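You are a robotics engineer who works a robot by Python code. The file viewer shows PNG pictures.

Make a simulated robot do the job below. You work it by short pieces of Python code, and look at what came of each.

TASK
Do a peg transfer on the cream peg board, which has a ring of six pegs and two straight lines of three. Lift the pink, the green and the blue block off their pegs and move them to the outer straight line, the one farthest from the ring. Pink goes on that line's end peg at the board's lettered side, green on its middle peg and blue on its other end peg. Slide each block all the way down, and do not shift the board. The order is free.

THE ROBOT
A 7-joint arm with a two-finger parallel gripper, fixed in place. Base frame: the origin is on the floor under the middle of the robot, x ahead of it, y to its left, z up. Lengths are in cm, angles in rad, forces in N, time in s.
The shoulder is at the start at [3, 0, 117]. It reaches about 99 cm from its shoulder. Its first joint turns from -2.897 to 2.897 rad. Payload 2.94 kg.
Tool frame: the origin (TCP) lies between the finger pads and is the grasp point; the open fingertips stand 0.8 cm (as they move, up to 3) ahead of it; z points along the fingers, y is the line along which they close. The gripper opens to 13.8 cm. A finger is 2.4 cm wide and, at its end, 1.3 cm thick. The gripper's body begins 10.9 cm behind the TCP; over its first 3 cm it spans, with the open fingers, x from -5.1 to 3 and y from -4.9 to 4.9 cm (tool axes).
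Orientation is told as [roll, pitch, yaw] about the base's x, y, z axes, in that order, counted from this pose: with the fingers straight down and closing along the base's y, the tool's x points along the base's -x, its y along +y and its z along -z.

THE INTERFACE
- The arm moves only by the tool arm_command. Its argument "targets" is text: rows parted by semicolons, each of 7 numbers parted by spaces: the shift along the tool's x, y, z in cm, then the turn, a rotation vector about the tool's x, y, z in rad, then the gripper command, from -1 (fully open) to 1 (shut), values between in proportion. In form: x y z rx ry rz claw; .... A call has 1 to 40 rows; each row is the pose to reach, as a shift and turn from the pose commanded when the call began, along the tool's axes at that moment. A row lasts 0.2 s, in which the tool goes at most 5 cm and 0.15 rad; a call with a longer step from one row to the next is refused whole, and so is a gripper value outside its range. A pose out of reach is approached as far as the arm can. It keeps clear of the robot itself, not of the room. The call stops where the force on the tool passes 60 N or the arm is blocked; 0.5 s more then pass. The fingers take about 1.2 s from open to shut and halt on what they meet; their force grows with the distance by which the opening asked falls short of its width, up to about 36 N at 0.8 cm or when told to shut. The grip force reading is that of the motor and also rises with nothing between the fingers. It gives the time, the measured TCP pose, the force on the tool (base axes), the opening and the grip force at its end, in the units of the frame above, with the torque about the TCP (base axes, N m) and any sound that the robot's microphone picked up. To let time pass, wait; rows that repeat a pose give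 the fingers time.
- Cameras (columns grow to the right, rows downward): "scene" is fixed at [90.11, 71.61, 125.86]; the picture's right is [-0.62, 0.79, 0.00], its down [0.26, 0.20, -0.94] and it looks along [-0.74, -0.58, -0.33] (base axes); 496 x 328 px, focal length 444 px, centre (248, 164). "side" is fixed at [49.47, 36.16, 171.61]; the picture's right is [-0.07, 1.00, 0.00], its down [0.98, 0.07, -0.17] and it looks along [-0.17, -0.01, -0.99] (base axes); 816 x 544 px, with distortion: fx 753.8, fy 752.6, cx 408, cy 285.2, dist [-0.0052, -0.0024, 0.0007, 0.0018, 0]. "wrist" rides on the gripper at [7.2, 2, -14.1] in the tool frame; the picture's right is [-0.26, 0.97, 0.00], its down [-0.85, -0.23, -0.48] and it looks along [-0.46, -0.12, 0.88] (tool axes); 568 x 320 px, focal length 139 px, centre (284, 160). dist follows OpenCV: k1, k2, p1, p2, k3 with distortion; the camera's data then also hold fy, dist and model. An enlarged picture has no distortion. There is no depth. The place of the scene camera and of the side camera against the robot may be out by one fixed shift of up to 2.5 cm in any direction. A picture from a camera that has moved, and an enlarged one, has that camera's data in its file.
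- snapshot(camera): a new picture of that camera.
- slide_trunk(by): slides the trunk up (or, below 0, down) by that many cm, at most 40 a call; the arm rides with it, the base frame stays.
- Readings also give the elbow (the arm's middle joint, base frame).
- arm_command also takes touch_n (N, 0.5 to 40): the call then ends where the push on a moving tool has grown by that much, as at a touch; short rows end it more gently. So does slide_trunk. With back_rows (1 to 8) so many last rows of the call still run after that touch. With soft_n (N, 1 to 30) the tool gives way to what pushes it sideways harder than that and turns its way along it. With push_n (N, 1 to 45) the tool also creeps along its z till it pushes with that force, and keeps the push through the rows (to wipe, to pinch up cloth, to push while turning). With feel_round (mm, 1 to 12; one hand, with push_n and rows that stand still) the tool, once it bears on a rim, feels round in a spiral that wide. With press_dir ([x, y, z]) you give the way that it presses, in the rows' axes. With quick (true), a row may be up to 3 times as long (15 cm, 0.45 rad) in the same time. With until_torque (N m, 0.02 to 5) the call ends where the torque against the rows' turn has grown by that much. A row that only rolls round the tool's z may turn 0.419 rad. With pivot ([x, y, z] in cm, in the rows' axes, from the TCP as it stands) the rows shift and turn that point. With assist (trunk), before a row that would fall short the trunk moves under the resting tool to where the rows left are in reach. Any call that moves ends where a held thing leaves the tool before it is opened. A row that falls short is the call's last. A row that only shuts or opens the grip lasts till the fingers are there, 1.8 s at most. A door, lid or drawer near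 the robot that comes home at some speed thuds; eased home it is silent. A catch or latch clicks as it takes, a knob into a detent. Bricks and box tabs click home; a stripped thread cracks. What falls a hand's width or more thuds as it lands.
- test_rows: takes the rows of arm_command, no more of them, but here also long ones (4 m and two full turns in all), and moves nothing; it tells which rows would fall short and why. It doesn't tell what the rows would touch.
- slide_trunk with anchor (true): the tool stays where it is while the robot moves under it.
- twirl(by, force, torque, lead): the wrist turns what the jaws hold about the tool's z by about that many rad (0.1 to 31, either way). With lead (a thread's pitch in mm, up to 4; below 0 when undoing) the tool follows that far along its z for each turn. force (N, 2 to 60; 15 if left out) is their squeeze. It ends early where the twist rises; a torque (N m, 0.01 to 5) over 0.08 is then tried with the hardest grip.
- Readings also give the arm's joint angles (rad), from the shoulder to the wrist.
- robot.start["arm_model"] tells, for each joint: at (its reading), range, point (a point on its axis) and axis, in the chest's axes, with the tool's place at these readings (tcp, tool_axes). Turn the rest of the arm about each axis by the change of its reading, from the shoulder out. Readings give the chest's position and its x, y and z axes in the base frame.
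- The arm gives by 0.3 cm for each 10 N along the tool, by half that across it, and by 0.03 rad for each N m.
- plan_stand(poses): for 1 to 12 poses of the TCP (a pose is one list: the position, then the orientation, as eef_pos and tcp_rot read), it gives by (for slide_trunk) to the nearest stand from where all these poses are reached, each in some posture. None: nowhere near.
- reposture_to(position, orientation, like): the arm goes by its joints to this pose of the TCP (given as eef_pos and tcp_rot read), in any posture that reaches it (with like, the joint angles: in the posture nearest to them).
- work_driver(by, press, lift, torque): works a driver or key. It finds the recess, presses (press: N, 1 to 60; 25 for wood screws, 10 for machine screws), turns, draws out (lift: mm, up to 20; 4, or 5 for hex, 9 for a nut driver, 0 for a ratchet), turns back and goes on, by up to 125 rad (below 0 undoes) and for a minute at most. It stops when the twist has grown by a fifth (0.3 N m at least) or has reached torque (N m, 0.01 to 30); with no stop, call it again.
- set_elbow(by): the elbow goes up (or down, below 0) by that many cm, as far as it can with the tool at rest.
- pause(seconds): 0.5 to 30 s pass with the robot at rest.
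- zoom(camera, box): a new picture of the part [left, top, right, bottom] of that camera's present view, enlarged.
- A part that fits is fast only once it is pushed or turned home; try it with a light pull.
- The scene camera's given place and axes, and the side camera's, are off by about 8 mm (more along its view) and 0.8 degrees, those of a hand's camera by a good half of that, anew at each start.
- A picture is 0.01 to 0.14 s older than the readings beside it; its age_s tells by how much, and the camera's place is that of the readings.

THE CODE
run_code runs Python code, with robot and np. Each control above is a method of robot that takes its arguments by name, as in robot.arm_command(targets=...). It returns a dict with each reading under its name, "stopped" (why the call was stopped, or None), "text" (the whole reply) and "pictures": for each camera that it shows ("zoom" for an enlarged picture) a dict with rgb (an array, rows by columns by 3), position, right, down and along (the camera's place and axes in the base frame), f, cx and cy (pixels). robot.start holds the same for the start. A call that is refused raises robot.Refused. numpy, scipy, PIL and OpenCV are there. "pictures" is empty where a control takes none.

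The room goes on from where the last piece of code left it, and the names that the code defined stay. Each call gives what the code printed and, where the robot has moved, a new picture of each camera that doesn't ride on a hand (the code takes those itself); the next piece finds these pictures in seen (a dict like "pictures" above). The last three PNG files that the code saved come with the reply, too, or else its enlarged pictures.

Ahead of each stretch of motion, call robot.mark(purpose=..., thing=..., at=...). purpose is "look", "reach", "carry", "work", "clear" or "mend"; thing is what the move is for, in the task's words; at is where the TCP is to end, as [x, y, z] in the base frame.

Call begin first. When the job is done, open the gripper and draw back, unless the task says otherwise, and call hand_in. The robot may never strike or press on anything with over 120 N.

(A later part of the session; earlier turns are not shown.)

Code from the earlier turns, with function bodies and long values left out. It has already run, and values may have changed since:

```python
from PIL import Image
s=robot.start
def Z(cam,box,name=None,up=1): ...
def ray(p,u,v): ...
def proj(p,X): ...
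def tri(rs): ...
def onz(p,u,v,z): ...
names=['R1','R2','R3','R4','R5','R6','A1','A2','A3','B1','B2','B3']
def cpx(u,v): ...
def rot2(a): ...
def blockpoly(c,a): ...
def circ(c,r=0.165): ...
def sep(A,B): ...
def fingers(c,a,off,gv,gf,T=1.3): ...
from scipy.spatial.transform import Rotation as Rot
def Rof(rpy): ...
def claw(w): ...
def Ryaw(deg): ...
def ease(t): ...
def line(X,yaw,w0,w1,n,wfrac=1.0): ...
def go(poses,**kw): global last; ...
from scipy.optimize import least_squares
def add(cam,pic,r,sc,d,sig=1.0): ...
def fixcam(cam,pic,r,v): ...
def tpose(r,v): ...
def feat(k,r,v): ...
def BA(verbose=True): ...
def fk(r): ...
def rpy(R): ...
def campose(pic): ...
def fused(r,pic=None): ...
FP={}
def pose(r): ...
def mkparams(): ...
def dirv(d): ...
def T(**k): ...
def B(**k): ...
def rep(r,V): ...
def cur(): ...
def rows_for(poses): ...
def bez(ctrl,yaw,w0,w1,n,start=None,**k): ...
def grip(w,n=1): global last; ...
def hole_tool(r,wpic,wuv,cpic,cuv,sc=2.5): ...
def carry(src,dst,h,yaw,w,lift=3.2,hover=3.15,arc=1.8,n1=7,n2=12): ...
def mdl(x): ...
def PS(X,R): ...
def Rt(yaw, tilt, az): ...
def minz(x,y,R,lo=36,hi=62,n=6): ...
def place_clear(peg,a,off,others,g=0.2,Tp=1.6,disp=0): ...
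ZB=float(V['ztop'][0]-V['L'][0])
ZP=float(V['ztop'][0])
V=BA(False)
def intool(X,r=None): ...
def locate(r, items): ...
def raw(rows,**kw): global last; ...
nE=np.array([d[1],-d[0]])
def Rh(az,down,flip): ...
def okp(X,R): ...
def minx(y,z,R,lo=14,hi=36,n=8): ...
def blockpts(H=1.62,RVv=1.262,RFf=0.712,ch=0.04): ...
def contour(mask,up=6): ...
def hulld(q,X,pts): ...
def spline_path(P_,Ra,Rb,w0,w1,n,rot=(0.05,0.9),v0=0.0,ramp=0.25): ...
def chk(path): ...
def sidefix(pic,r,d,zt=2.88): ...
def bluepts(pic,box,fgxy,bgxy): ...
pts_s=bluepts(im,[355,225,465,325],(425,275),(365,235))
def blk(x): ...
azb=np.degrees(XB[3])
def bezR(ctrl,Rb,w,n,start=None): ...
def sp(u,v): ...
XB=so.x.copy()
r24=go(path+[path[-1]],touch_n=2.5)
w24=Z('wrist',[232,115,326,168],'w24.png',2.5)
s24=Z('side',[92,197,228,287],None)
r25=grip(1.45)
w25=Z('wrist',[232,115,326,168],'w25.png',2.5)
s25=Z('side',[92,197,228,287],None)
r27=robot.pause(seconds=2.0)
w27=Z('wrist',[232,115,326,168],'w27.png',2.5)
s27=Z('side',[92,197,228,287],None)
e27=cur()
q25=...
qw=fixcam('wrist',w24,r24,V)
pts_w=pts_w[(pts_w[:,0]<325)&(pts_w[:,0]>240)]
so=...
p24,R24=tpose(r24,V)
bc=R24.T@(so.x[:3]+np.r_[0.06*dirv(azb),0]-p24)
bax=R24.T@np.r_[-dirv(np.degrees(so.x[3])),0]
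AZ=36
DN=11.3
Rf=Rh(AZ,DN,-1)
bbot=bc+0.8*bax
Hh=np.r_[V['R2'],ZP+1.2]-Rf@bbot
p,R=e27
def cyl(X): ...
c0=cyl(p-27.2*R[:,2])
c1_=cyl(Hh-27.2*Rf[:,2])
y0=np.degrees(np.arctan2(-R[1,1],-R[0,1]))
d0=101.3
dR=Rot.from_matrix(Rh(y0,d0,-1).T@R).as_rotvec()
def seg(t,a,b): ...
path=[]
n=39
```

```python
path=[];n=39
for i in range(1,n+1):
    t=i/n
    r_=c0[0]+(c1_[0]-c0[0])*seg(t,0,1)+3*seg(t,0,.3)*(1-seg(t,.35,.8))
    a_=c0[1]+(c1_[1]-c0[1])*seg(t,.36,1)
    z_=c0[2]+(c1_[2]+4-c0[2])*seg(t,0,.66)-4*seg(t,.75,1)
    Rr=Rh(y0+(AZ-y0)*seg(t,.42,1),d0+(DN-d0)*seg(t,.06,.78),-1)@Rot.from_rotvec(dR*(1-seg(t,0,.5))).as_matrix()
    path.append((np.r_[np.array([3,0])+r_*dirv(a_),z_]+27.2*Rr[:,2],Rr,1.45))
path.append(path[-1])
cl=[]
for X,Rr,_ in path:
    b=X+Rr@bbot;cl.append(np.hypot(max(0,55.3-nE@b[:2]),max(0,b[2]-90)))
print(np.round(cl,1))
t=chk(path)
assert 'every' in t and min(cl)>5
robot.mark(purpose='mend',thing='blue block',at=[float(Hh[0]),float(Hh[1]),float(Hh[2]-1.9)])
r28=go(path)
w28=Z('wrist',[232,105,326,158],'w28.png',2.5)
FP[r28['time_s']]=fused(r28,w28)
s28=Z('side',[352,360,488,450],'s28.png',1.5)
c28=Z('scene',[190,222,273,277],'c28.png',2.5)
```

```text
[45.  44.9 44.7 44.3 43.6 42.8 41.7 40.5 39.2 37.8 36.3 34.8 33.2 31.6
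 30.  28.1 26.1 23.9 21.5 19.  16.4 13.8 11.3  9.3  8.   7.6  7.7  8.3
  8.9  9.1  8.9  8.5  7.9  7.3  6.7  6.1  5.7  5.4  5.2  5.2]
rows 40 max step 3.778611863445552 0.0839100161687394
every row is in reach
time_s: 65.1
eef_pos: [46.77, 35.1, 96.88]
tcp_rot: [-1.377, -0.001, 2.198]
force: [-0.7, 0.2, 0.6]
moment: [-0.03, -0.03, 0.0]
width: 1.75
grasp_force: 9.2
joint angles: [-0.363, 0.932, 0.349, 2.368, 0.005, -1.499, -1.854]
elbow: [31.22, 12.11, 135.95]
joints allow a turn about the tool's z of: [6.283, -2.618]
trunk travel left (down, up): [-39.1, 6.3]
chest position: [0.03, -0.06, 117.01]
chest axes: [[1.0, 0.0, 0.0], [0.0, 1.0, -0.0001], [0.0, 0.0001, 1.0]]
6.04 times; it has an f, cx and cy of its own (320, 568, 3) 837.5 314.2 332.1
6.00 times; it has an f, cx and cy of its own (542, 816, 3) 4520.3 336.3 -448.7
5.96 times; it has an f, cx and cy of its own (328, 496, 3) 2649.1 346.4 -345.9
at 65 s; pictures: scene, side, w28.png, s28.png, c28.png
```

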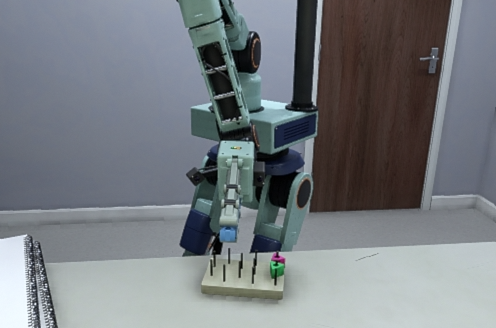

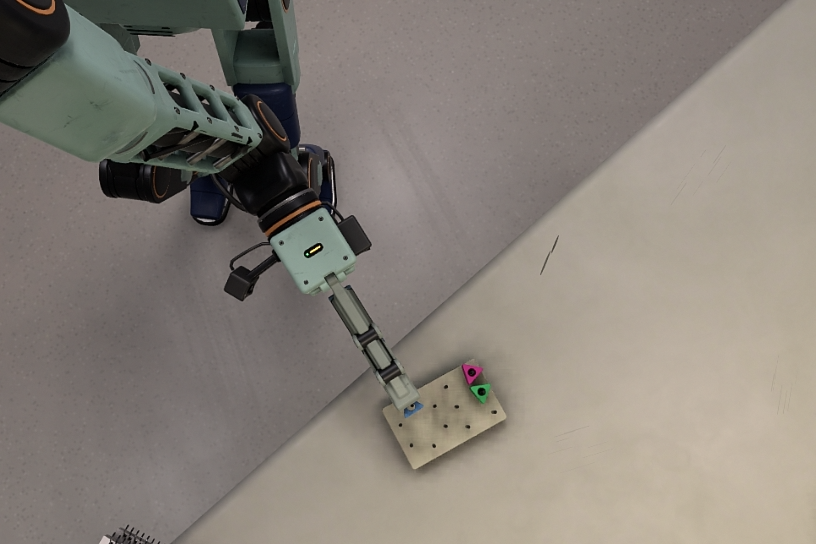

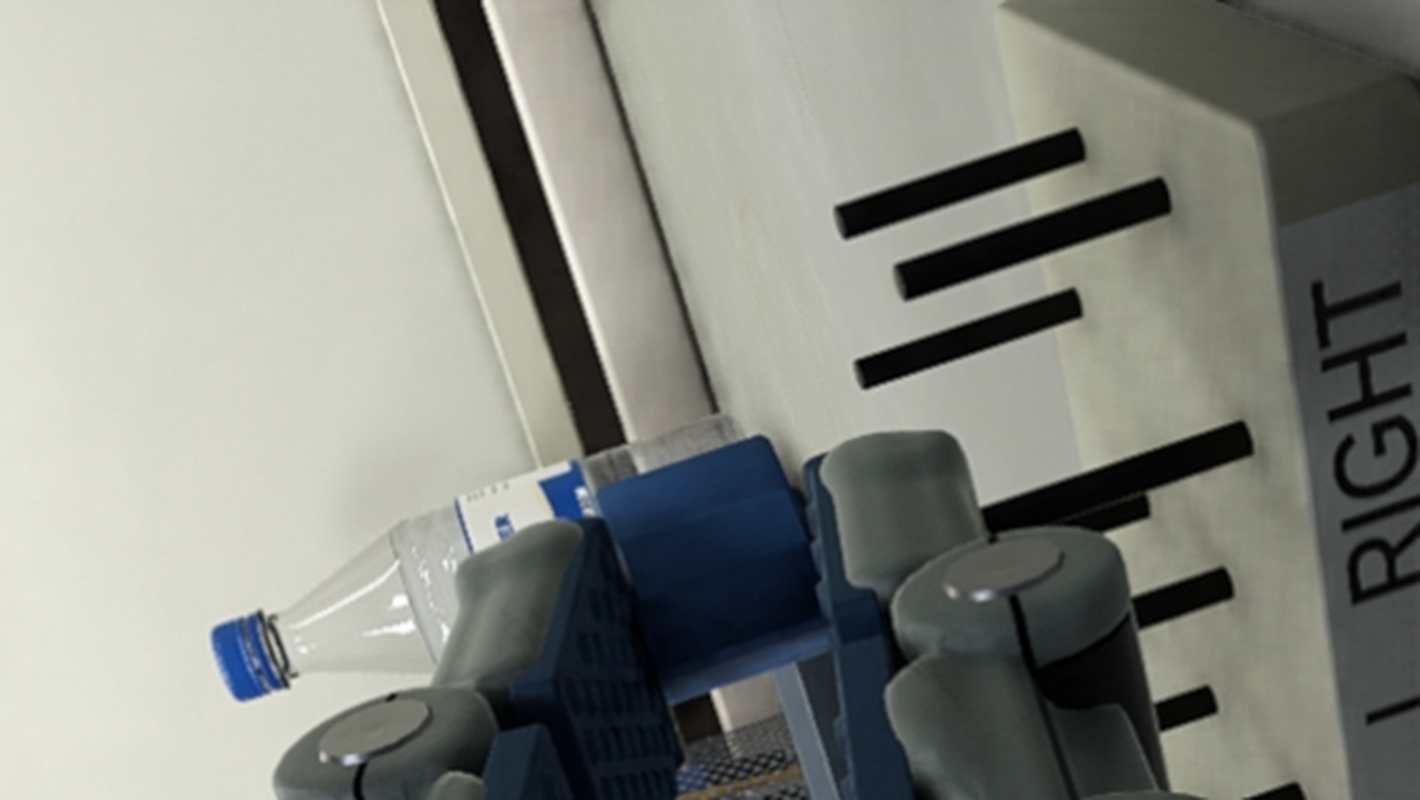

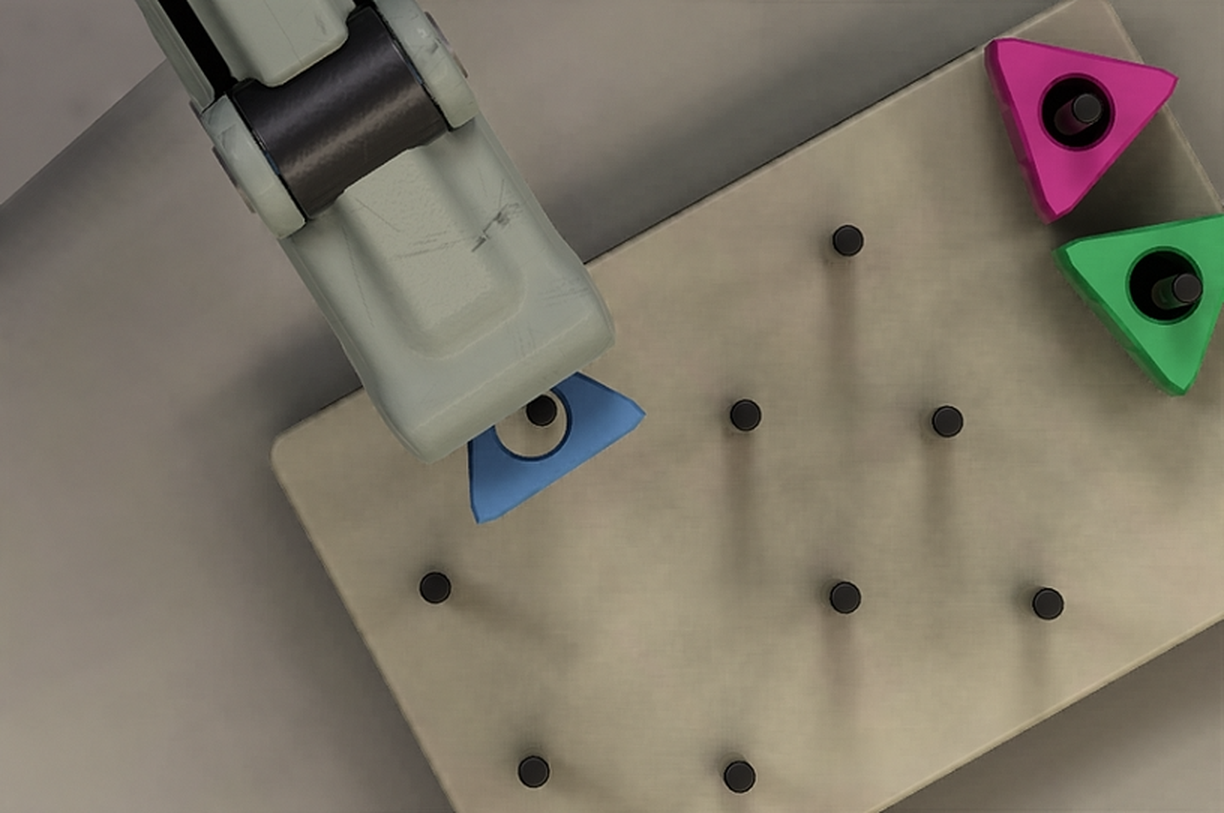

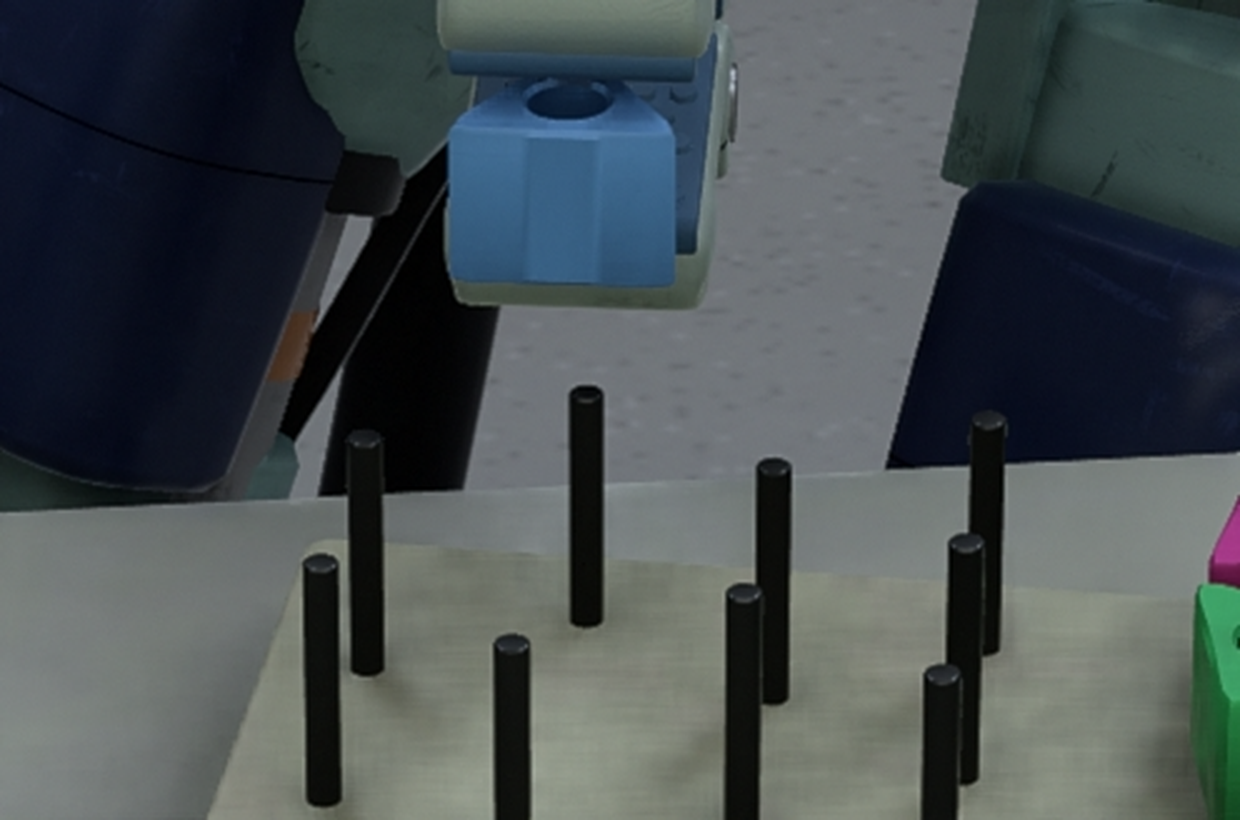

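```python
def hole_sc(sp_,suv,cp_,cuv):
    X,e=tri([ray(fixcam('side',sp_,s,V),suv[0]/1.5,suv[1]/1.5),ray(fixcam('scene',cp_,s,V),cuv[0]/2.5,cuv[1]/2.5)]);print(X,e);return X
Xh=hole_sc(s28,(531,421),c28,(569,100));Xp=hole_sc(s28,(541,410),c28,(587,394))
d=Xp[:2]-Xh[:2];dz=93.35-(Xh[2]-1.6);print(d,dz)
p,R=cur();tg=p[:2]+d
path=bezR([[*tg,p[2]-0.2],[*tg,p[2]-0.8],[*tg,p[2]+dz+0.12]],R,1.45,9)
r29=go(path+[path[-1]],touch_n=2.5)
w29=Z('wrist',[242,105,336,158],'w29.png',2.5)
FP[r29['time_s']]=fused(r29,w29)
s29=Z('side',[352,360,488,450],'s29.png',1.5)
c29=Z('scene',[190,222,273,277],'c29.png',2.5)
```

```text
[49.5265 37.1004 97.224 ] [np.float64(0.012209837837224737), np.float64(0.012209837837235175)]
[49.3733 37.2039 94.0074] [np.float64(0.005889459313653259), np.float64(0.005889459313655351)]
[-0.1531  0.1035] -2.273960600777798
time_s: 67.3
eef_pos: [46.54, 35.21, 94.88]
tcp_rot: [-1.377, -0.001, 2.198]
force: [0.8, 1.4, 0.2]
moment: [-0.02, -0.04, 0.01]
width: 1.75
grasp_force: 9.3
joint angles: [-0.38, 0.998, 0.33, 2.342, -0.007, -1.539, -1.854]
elbow: [32.27, 12.68, 133.98]
joints allow a turn about the tool's z of: [6.283, -2.618]
trunk travel left (down, up): [-39.1, 6.3]
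chest position: [0.03, -0.07, 117.01]
chest axes: [[1.0, 0.0, 0.0], [0.0, 1.0, 0.0], [0.0, 0.0, 1.0]]
6.04 times; it has an f, cx and cy of its own (320, 568, 3) 837.5 253.8 332.1
6.00 times; it has an f, cx and cy of its own (542, 816, 3) 4520.3 336.3 -448.7
5.96 times; it has an f, cx and cy of its own (328, 496, 3) 2649.1 346.4 -345.9
at 67 s; pictures: scene, side, w29.png, s29.png, c29.png
```

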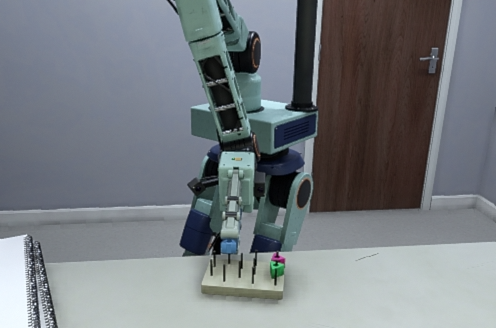

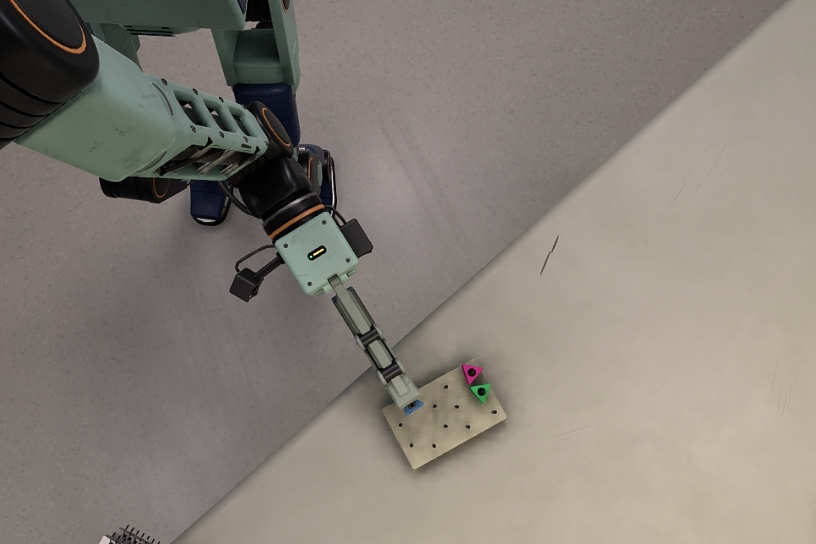

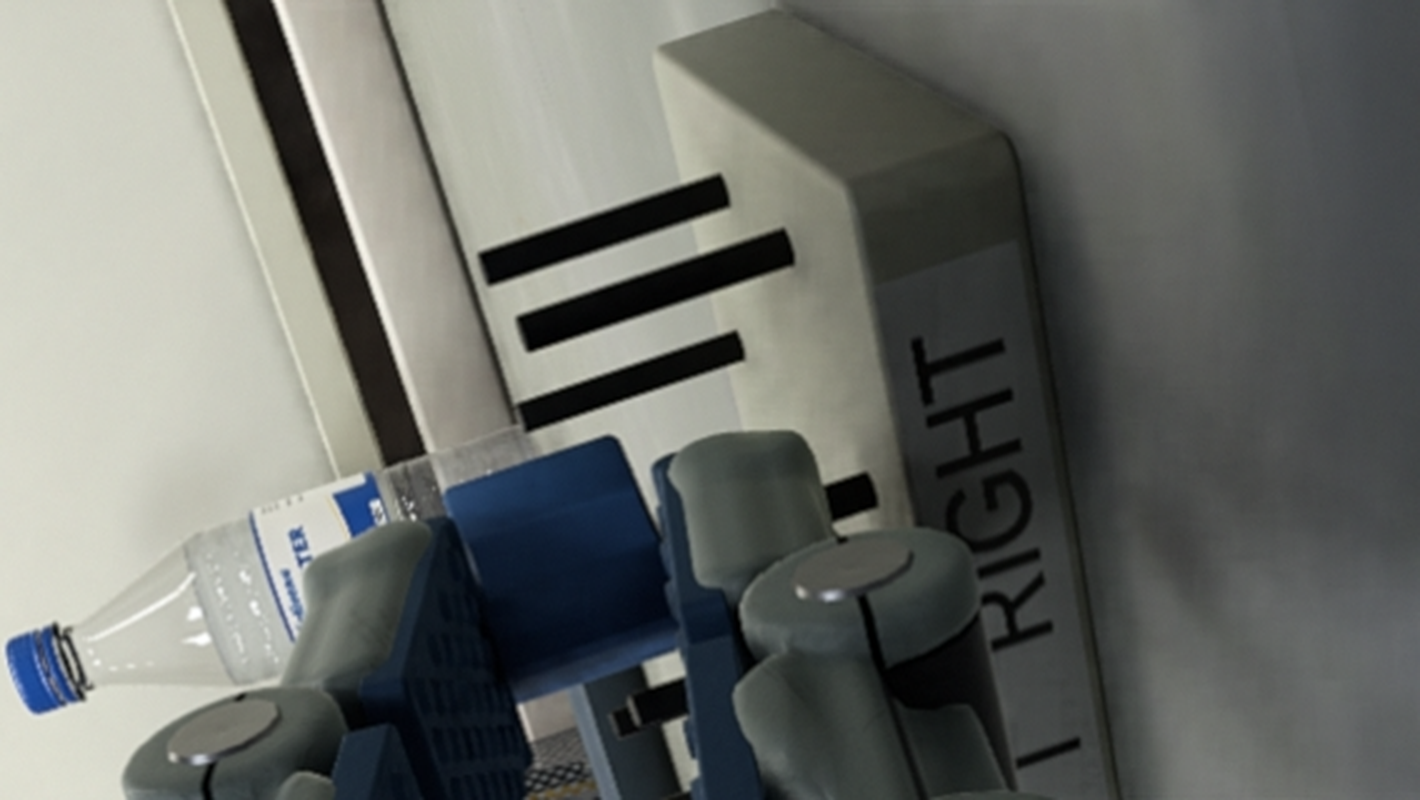

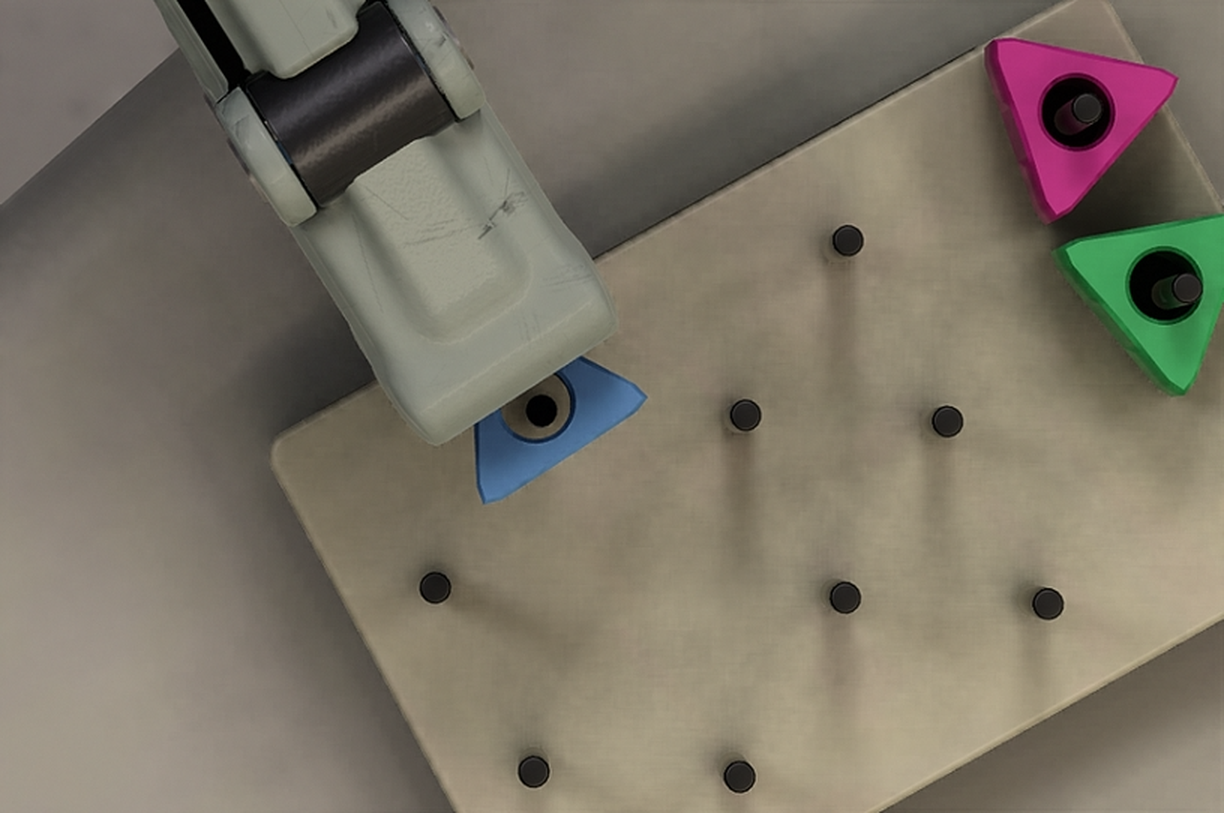

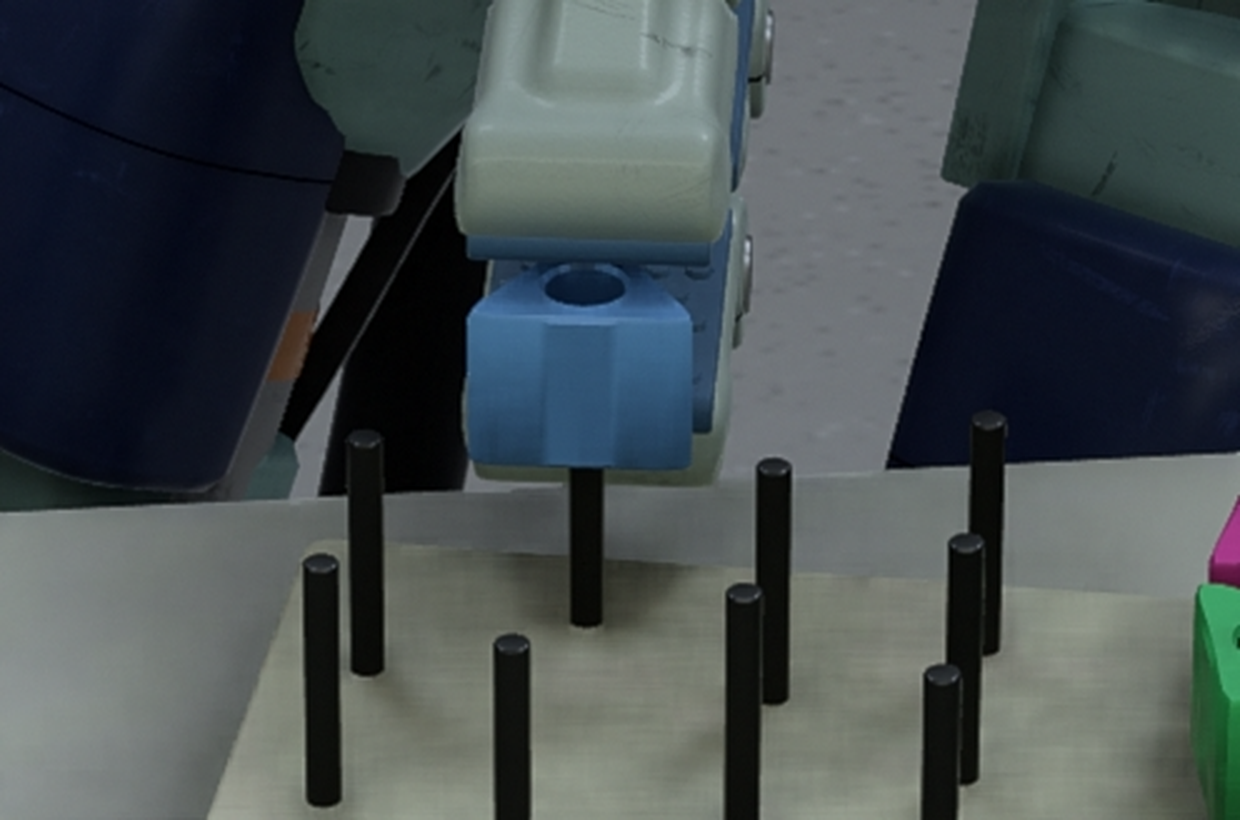

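```python
Xh=hole_sc(s29,(537,404),c29,(585,287));dz=93.33-(Xh[2]-1.6);print(dz)
p,R=cur()
r30=go([(p+[0,0,dz*0.6],R,1.45),(p+[0,0,dz],R,1.45)],touch_n=2.5)
r31=grip(2.3)
w31=Z('wrist',[242,105,336,158],'w31.png',2.5)
FP[r31['time_s']]=fused(r31,w31)
s31=Z('side',[352,360,488,450],'s31.png',1.5)
c31=Z('scene',[190,222,273,277],'c31.png',2.5)
```

```text
[49.327  37.1479 95.1416] [np.float64(0.0009753199445648252), np.float64(0.0009753199445688058)]
-0.21155724285982558
time_s: 68.1
eef_pos: [46.64, 35.26, 94.4]
tcp_rot: [-1.377, -0.001, 2.198]
force: [0.2, 0.7, 0.7]
moment: [-0.02, 0.01, -0.02]
width: 1.75
grasp_force: 9.0
joint angles: [-0.38, 1.007, 0.326, 2.334, -0.01, -1.541, -1.854]
elbow: [32.34, 12.9, 133.62]
joints allow a turn about the tool's z of: [6.283, -2.618]
trunk travel left (down, up): [-39.1, 6.3]
chest position: [0.03, -0.06, 117.01]
chest axes: [[1.0, 0.0, 0.0], [0.0, 1.0, -0.0001], [0.0, 0.0001, 1.0]]
time_s: 68.7
eef_pos: [46.64, 35.27, 94.4]
tcp_rot: [-1.377, -0.001, 2.198]
force: [-0.5, -0.3, 0.6]
mean force: [-0.39, -0.16, -0.18]
moment: [-0.02, -0.03, -0.01]
width: 2.28
grasp_force: 0.0
joint angles: [-0.38, 1.009, 0.326, 2.334, -0.01, -1.541, -1.854]
elbow: [32.34, 12.9, 133.62]
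joints allow a turn about the tool's z of: [6.283, -2.618]
trunk travel left (down, up): [-39.1, 6.3]
chest position: [0.03, -0.07, 117.01]
chest axes: [[1.0, 0.0, 0.0], [0.0, 1.0, 0.0], [0.0, 0.0, 1.0]]
6.04 times; it has an f, cx and cy of its own (320, 568, 3) 837.5 253.8 332.1
6.00 times; it has an f, cx and cy of its own (542, 816, 3) 4520.3 336.3 -448.7
5.96 times; it has an f, cx and cy of its own (328, 496, 3) 2649.1 346.4 -345.9
at 69 s; pictures: scene, side, w31.png, s31.png, c31.png
```

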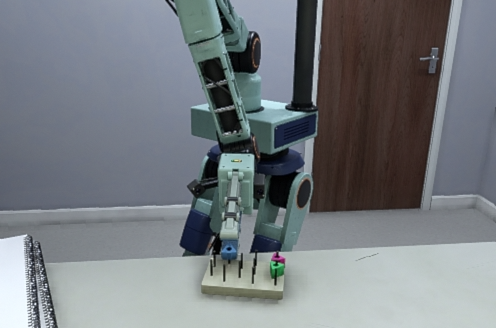

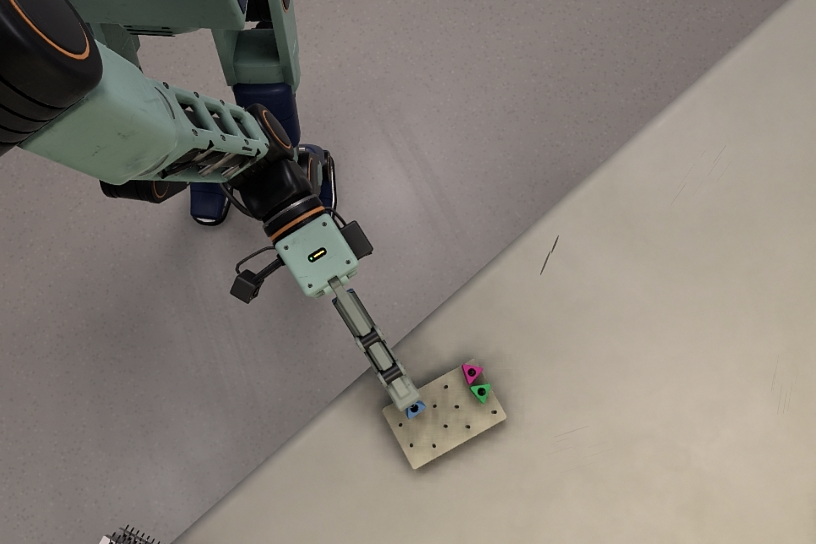

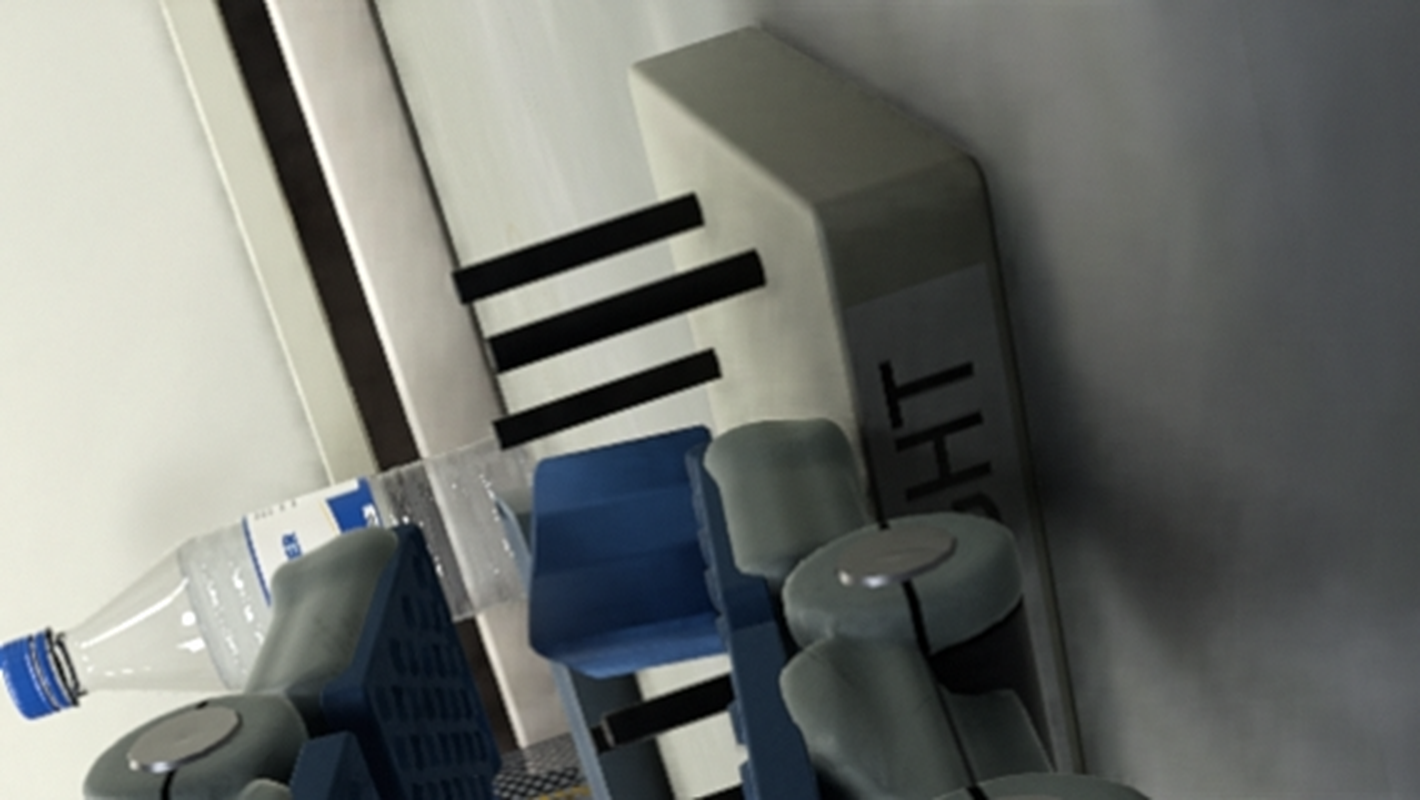

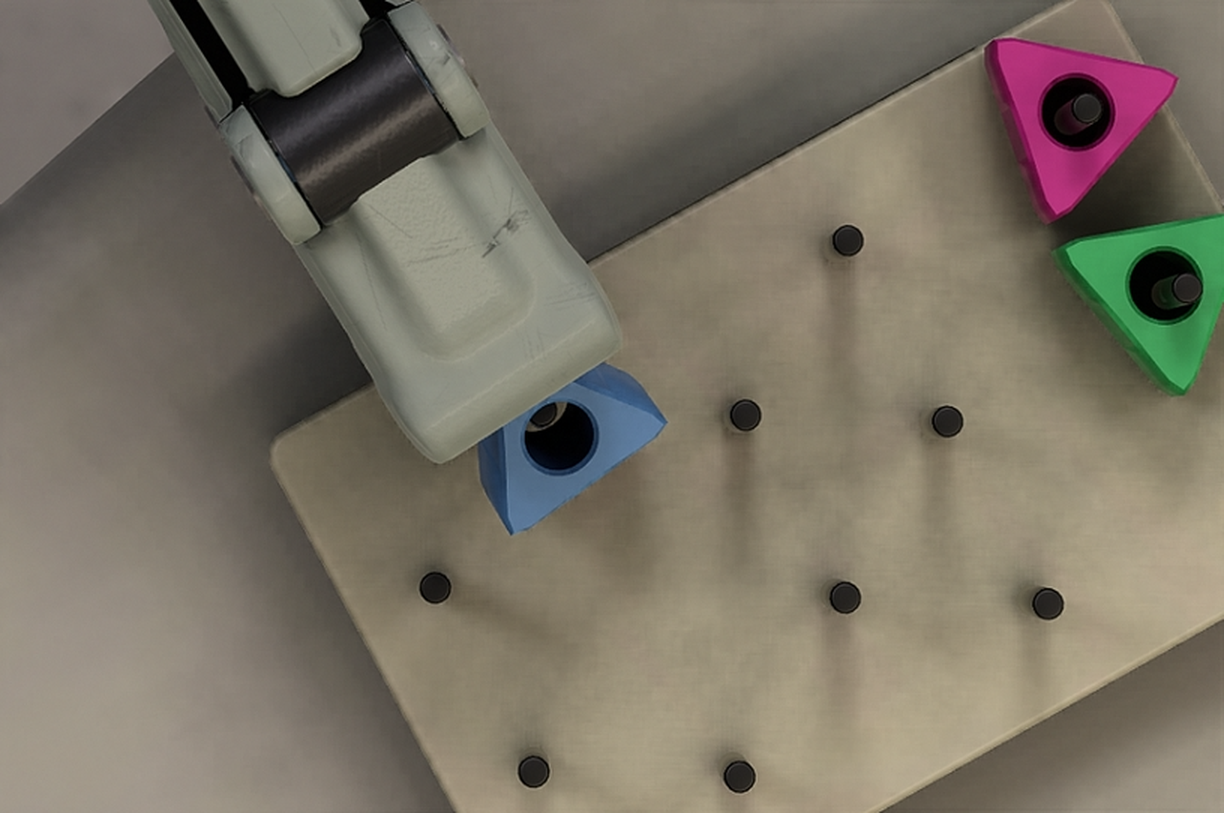

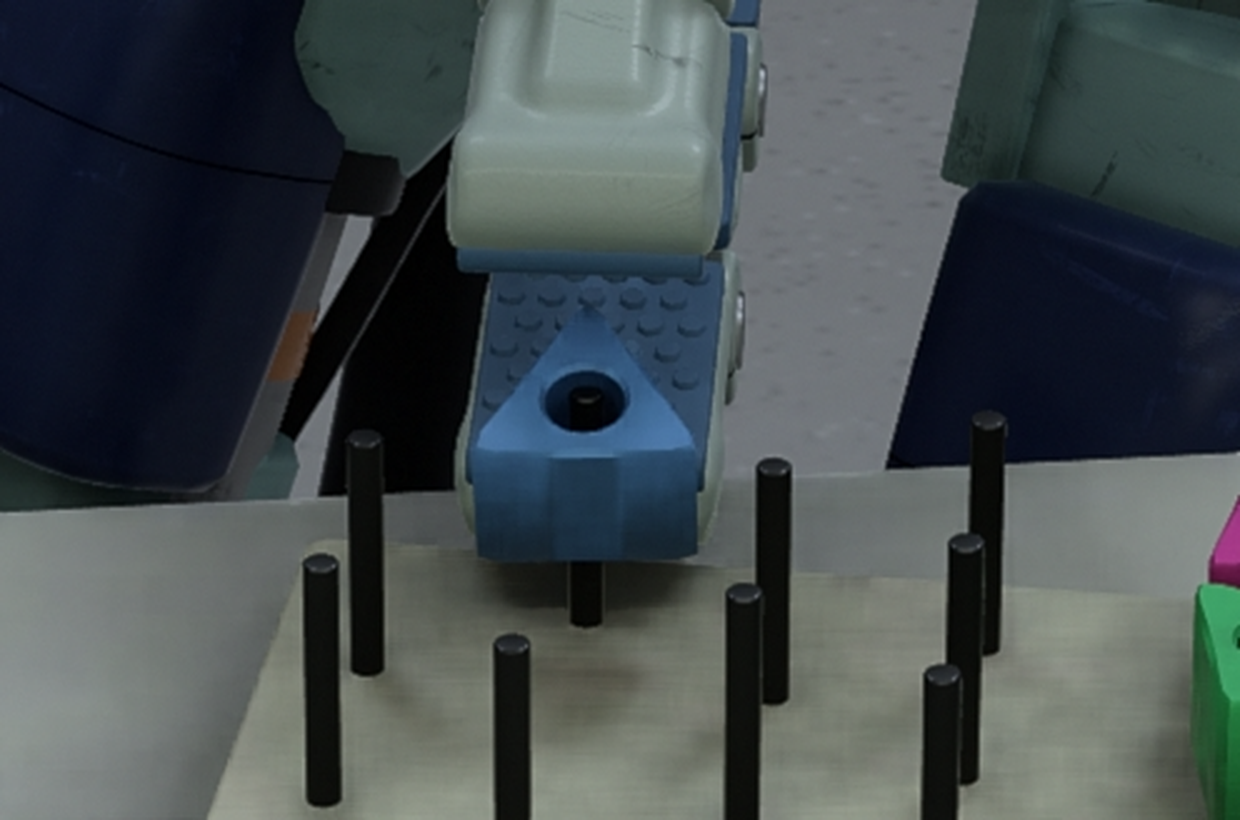

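```python
p,R=cur()
tg=p+np.r_[-1.8*dirv(AZ),0.15]
robot.mark(purpose='mend',thing='blue block',at=[float(x) for x in tg])
r32=go(bezR([tg],R,2.3,6),touch_n=3)
s32=Z('side',[380,360,516,450],'s32.png',1.5)
c32=Z('scene',[200,228,283,283],'c32.png',2.5)
```

```text
time_s: 70.3
eef_pos: [45.3, 34.11, 94.72]
tcp_rot: [-1.377, -0.001, 2.198]
force: [-0.1, -0.7, 0.1]
moment: [0.0, 0.0, -0.01]
width: 2.28
grasp_force: 0.1
joint angles: [-0.38, 1.005, 0.321, 2.386, -0.014, -1.592, -1.85]
elbow: [32.25, 12.78, 133.48]
joints allow a turn about the tool's z of: [6.283, -2.618]
trunk travel left (down, up): [-39.1, 6.3]
chest position: [0.02, -0.07, 117.01]
chest axes: [[1.0, 0.0, 0.0001], [0.0, 1.0, 0.0], [-0.0001, 0.0, 1.0]]
6.00 times; it has an f, cx and cy of its own (542, 816, 3) 4523.1 168.2 -449.1
5.96 times; it has an f, cx and cy of its own (328, 496, 3) 2649.1 286.8 -381.7
at 70 s; pictures: scene, side, s32.png, c32.png
```

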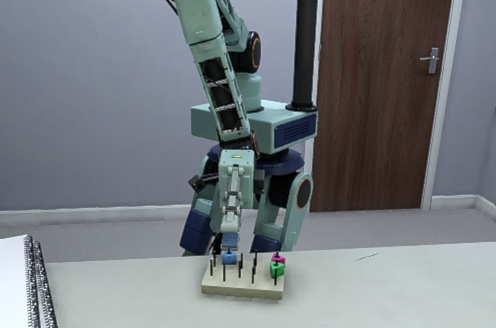

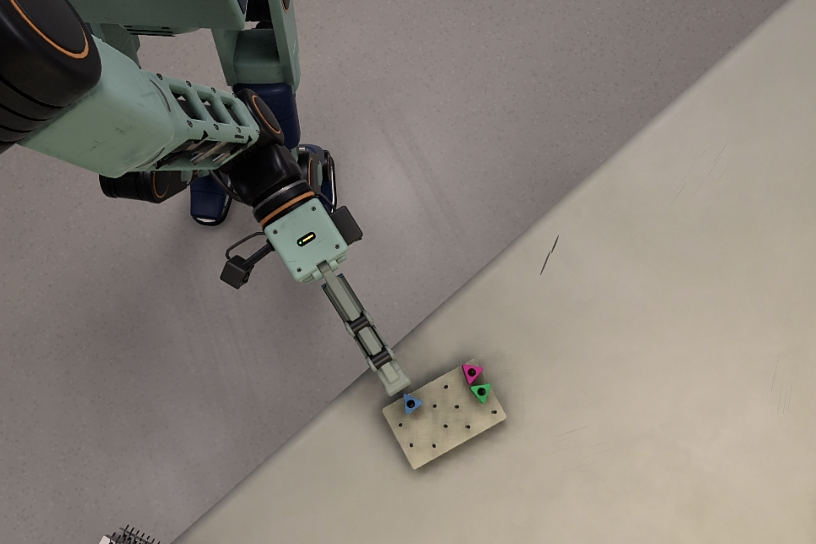

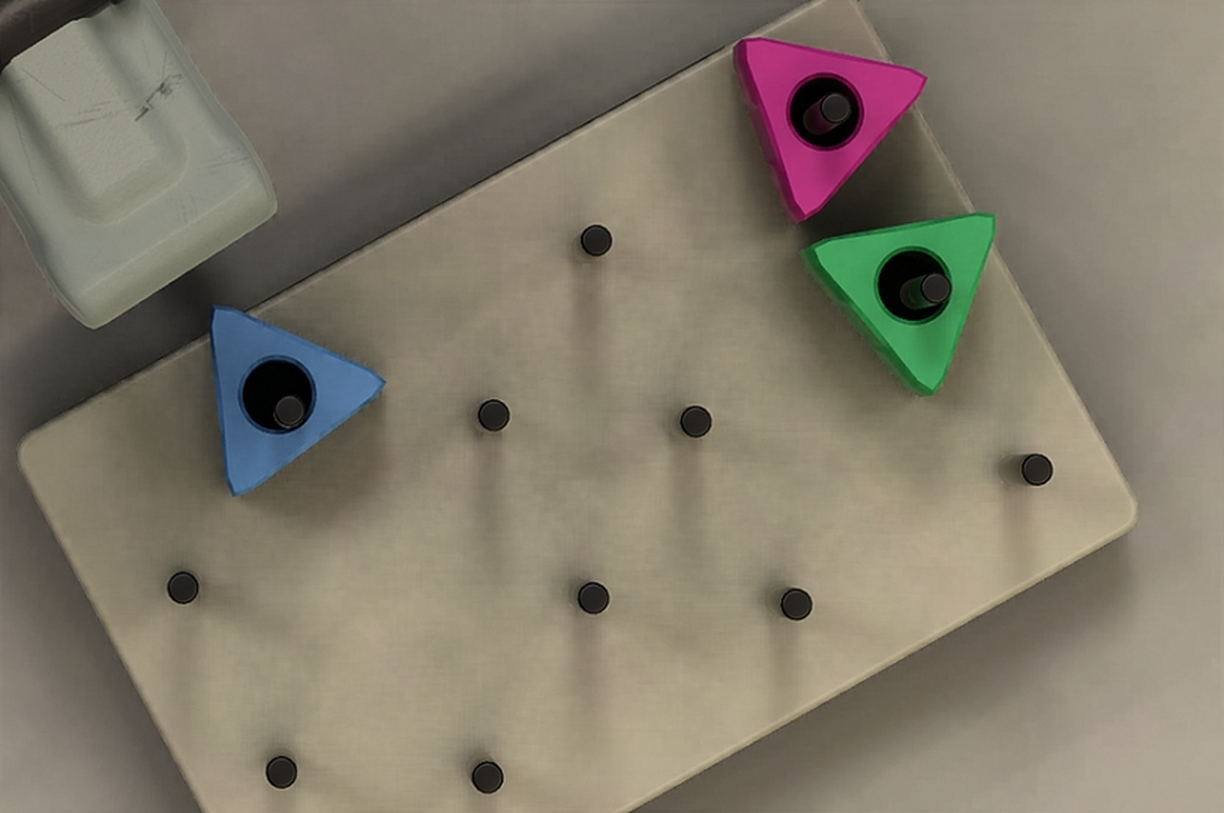

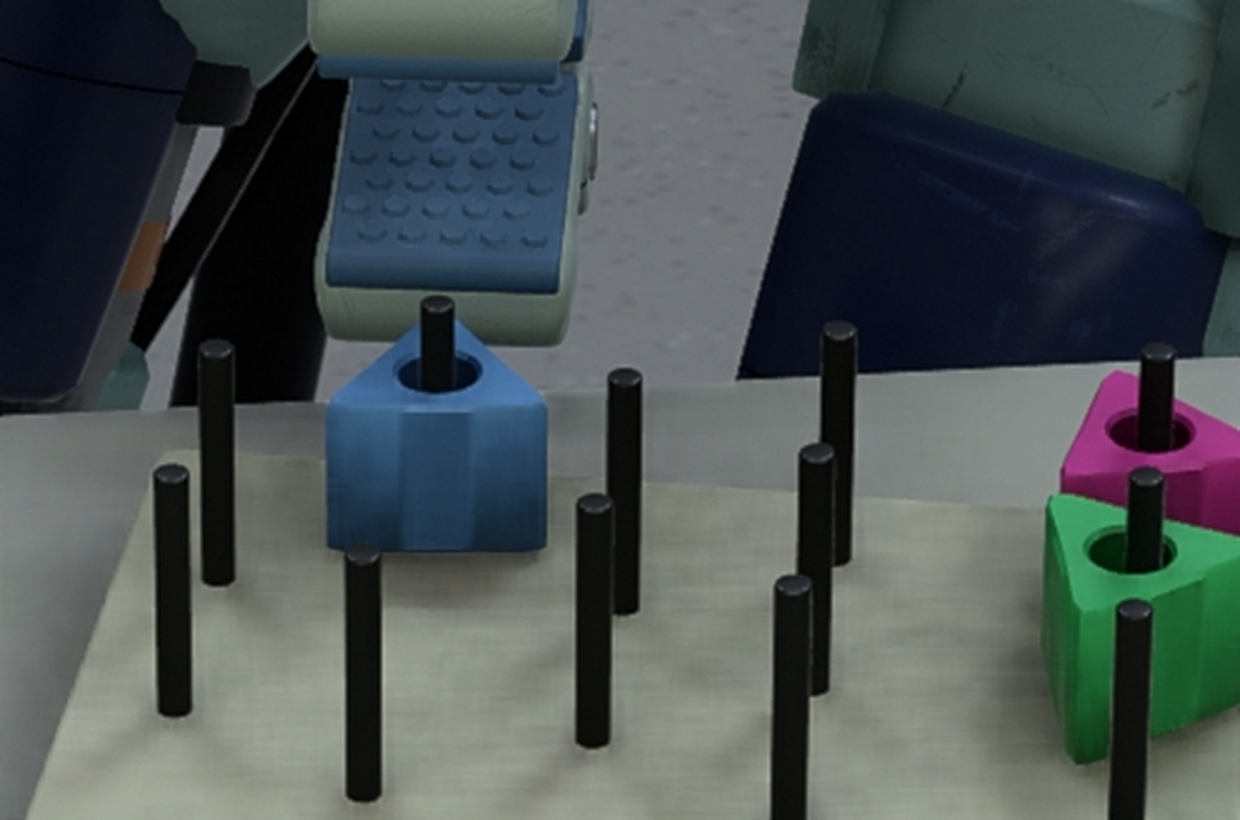

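```python
q=fixcam('side',s32,s,V)
def bpose(vs):
    W=np.array([onz(q,u/1.5,v/1.5,ZB+1.6)[:2] for u,v in vs]);c=W.mean(0)
    a=np.arctan2(*(W-c).T[::-1]);return c,np.degrees(np.angle(np.exp(3j*a).mean())/3)
cb,ab=bpose([(214,306),(386,382),(234,496)]);ab=ab%120+120;print(cb-V['R2'],ab)
cg2,ag2=bpose([(995,214),(811,249),(932,393)]);print(cg2-V['B2'],ag2)
gr={'green':blockpoly(cg2,np.radians(ag2))}
for o in (0,-0.1,-0.2):
    print(o,[(a,round(float(place_clear('B3',a,o,gr,Tp=1.7)[0]),2),place_clear('B3',a,o,gr,Tp=1.7)[1]) for a in range(128,164,4)])
gb=V['R2']+(0.27+0.08)*dirv(ab)-0.1*dirv(ab+90)
p,R=cur();Rg=Ryaw(ab-90);rv=Rot.from_matrix(R.T@Rg).as_rotvec()
tip0=p+2.9*R[:,2];tip1=np.r_[gb,ZP+0.45]
C=np.array([tip0,tip0+[-0.3,-0.2,5.5],np.r_[gb,ZP+4.5],tip1]);path=[];n=19
for i in range(1,n+1):
    t=i/n;e=ease(t);Q=C.copy()
    while len(Q)>1: Q=Q[:-1]*(1-e)+Q[1:]*e
    Rr=R@Rot.from_rotvec(rv*seg(t,0.02,0.92)).as_matrix()
    path.append((Q[0]-2.9*Rr[:,2],Rr,2.3 if i<6 else 3.0))
path.append(path[-1])
# clearance of finger boxes from peg tops and blue
obsP=np.array([[*V[n_],z] for n_ in names for z in (ZP,ZP-1)]+[[*v_,z] for v_ in blockpoly(cb,np.radians(ab)) for z in (ZB+1.6,ZB+.8)])
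def fclear(X,Rr,w):
    L=(obsP-X)@Rr;d=np.stack([np.abs(L[:,0])-1.35,np.maximum(w/2-np.abs(L[:,1]),np.abs(L[:,1])-w/2-1.6),L[:,2]-2.95],1)
    return np.linalg.norm(np.maximum(d,0),axis=1).min()
print(np.round([fclear(*x) for x in path],2))
t=chk(path)
```

```text
[-0.1669 -0.1454] 219.7765120677635
[-0.0333 -0.177 ] 13.452419308564291
0 [(128, 0.19, 'b-green'), (132, 0.24, 'b-green'), (136, 0.23, 'A3'), (140, 0.17, 'A3'), (144, 0.1, 'A3'), (148, 0.07, 'A3'), (152, 0.19, 'A3'), (156, 0.16, 'f-green'), (160, 0.07, 'f-green')]
-0.1 [(128, 0.19, 'b-green'), (132, 0.24, 'b-green'), (136, 0.23, 'A3'), (140, 0.17, 'A3'), (144, 0.1, 'A3'), (148, 0.14, 'A3'), (152, 0.28, 'A3'), (156, 0.26, 'f-green'), (160, 0.17, 'f-green')]
-0.2 [(128, 0.19, 'b-green'), (132, 0.24, 'b-green'), (136, 0.23, 'A3'), (140, 0.17, 'A3'), (144, 0.13, 'A3'), (148, 0.23, 'A3'), (152, 0.38, 'A3'), (156, 0.36, 'f-green'), (160, 0.27, 'f-green')]
[0.97 1.09 1.31 1.64 2.05 2.52 3.   3.42 3.73 3.89 3.79 3.53 3.15 2.49
 1.84 1.28 0.85 0.61 0.54 0.54]
rows 20 max step 0.8782923819709549 0.12051220034231122
every row is in reach
at 70 s; pictures: scene, side
```

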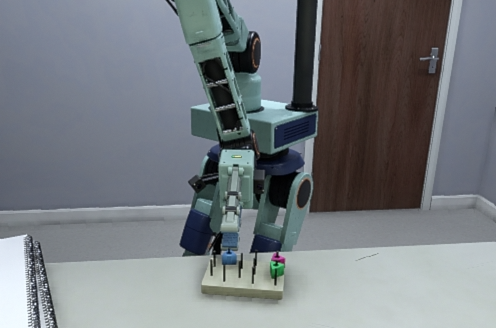

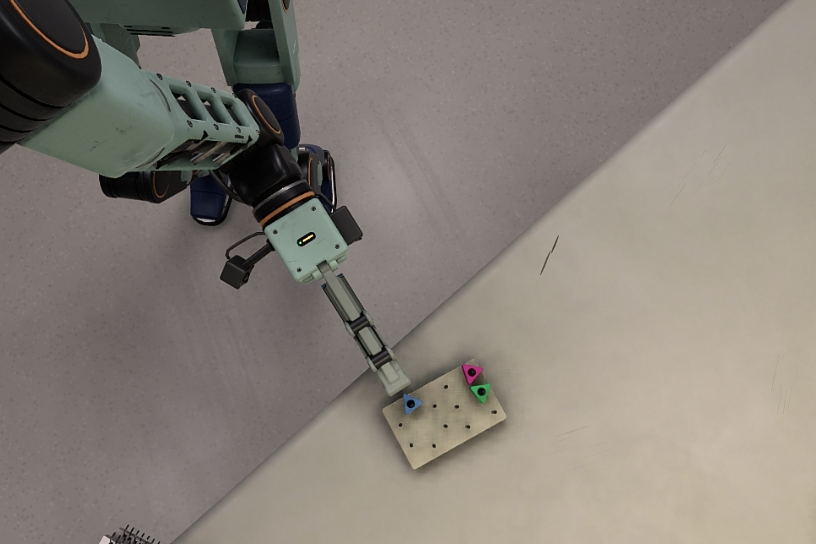

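```python
robot.mark(purpose='reach',thing='blue block',at=[float(gb[0]),float(gb[1]),94.85])
r33=go(path)
w33=Z('wrist',[222,108,316,161],'w33.png',2.5)
FP[r33['time_s']]=fused(r33,w33)
c33=Z('scene',[195,220,278,275],'c33.png',2.5)
```

```text
time_s: 74.5
eef_pos: [48.85, 37.27, 97.18]
tcp_rot: [-0.005, -0.001, 2.261]
force: [-0.5, 0.5, 0.1]
moment: [-0.02, 0.01, 0.02]
width: 3.0
grasp_force: 0.0
joint angles: [-0.997, 0.836, -0.518, 1.361, 0.436, 1.054, -1.855]
elbow: [20.13, 23.29, 139.04]
joints allow a turn about the tool's z of: [5.236, -1.92]
trunk travel left (down, up): [-39.1, 6.3]
chest position: [0.03, -0.07, 117.01]
chest axes: [[1.0, 0.0, 0.0], [0.0, 1.0, 0.0], [0.0, 0.0, 1.0]]
6.04 times; it has an f, cx and cy of its own (320, 568, 3) 837.5 374.6 314.0
5.96 times; it has an f, cx and cy of its own (328, 496, 3) 2649.1 316.6 -334.0
at 75 s; pictures: scene, side, w33.png, c33.png
```

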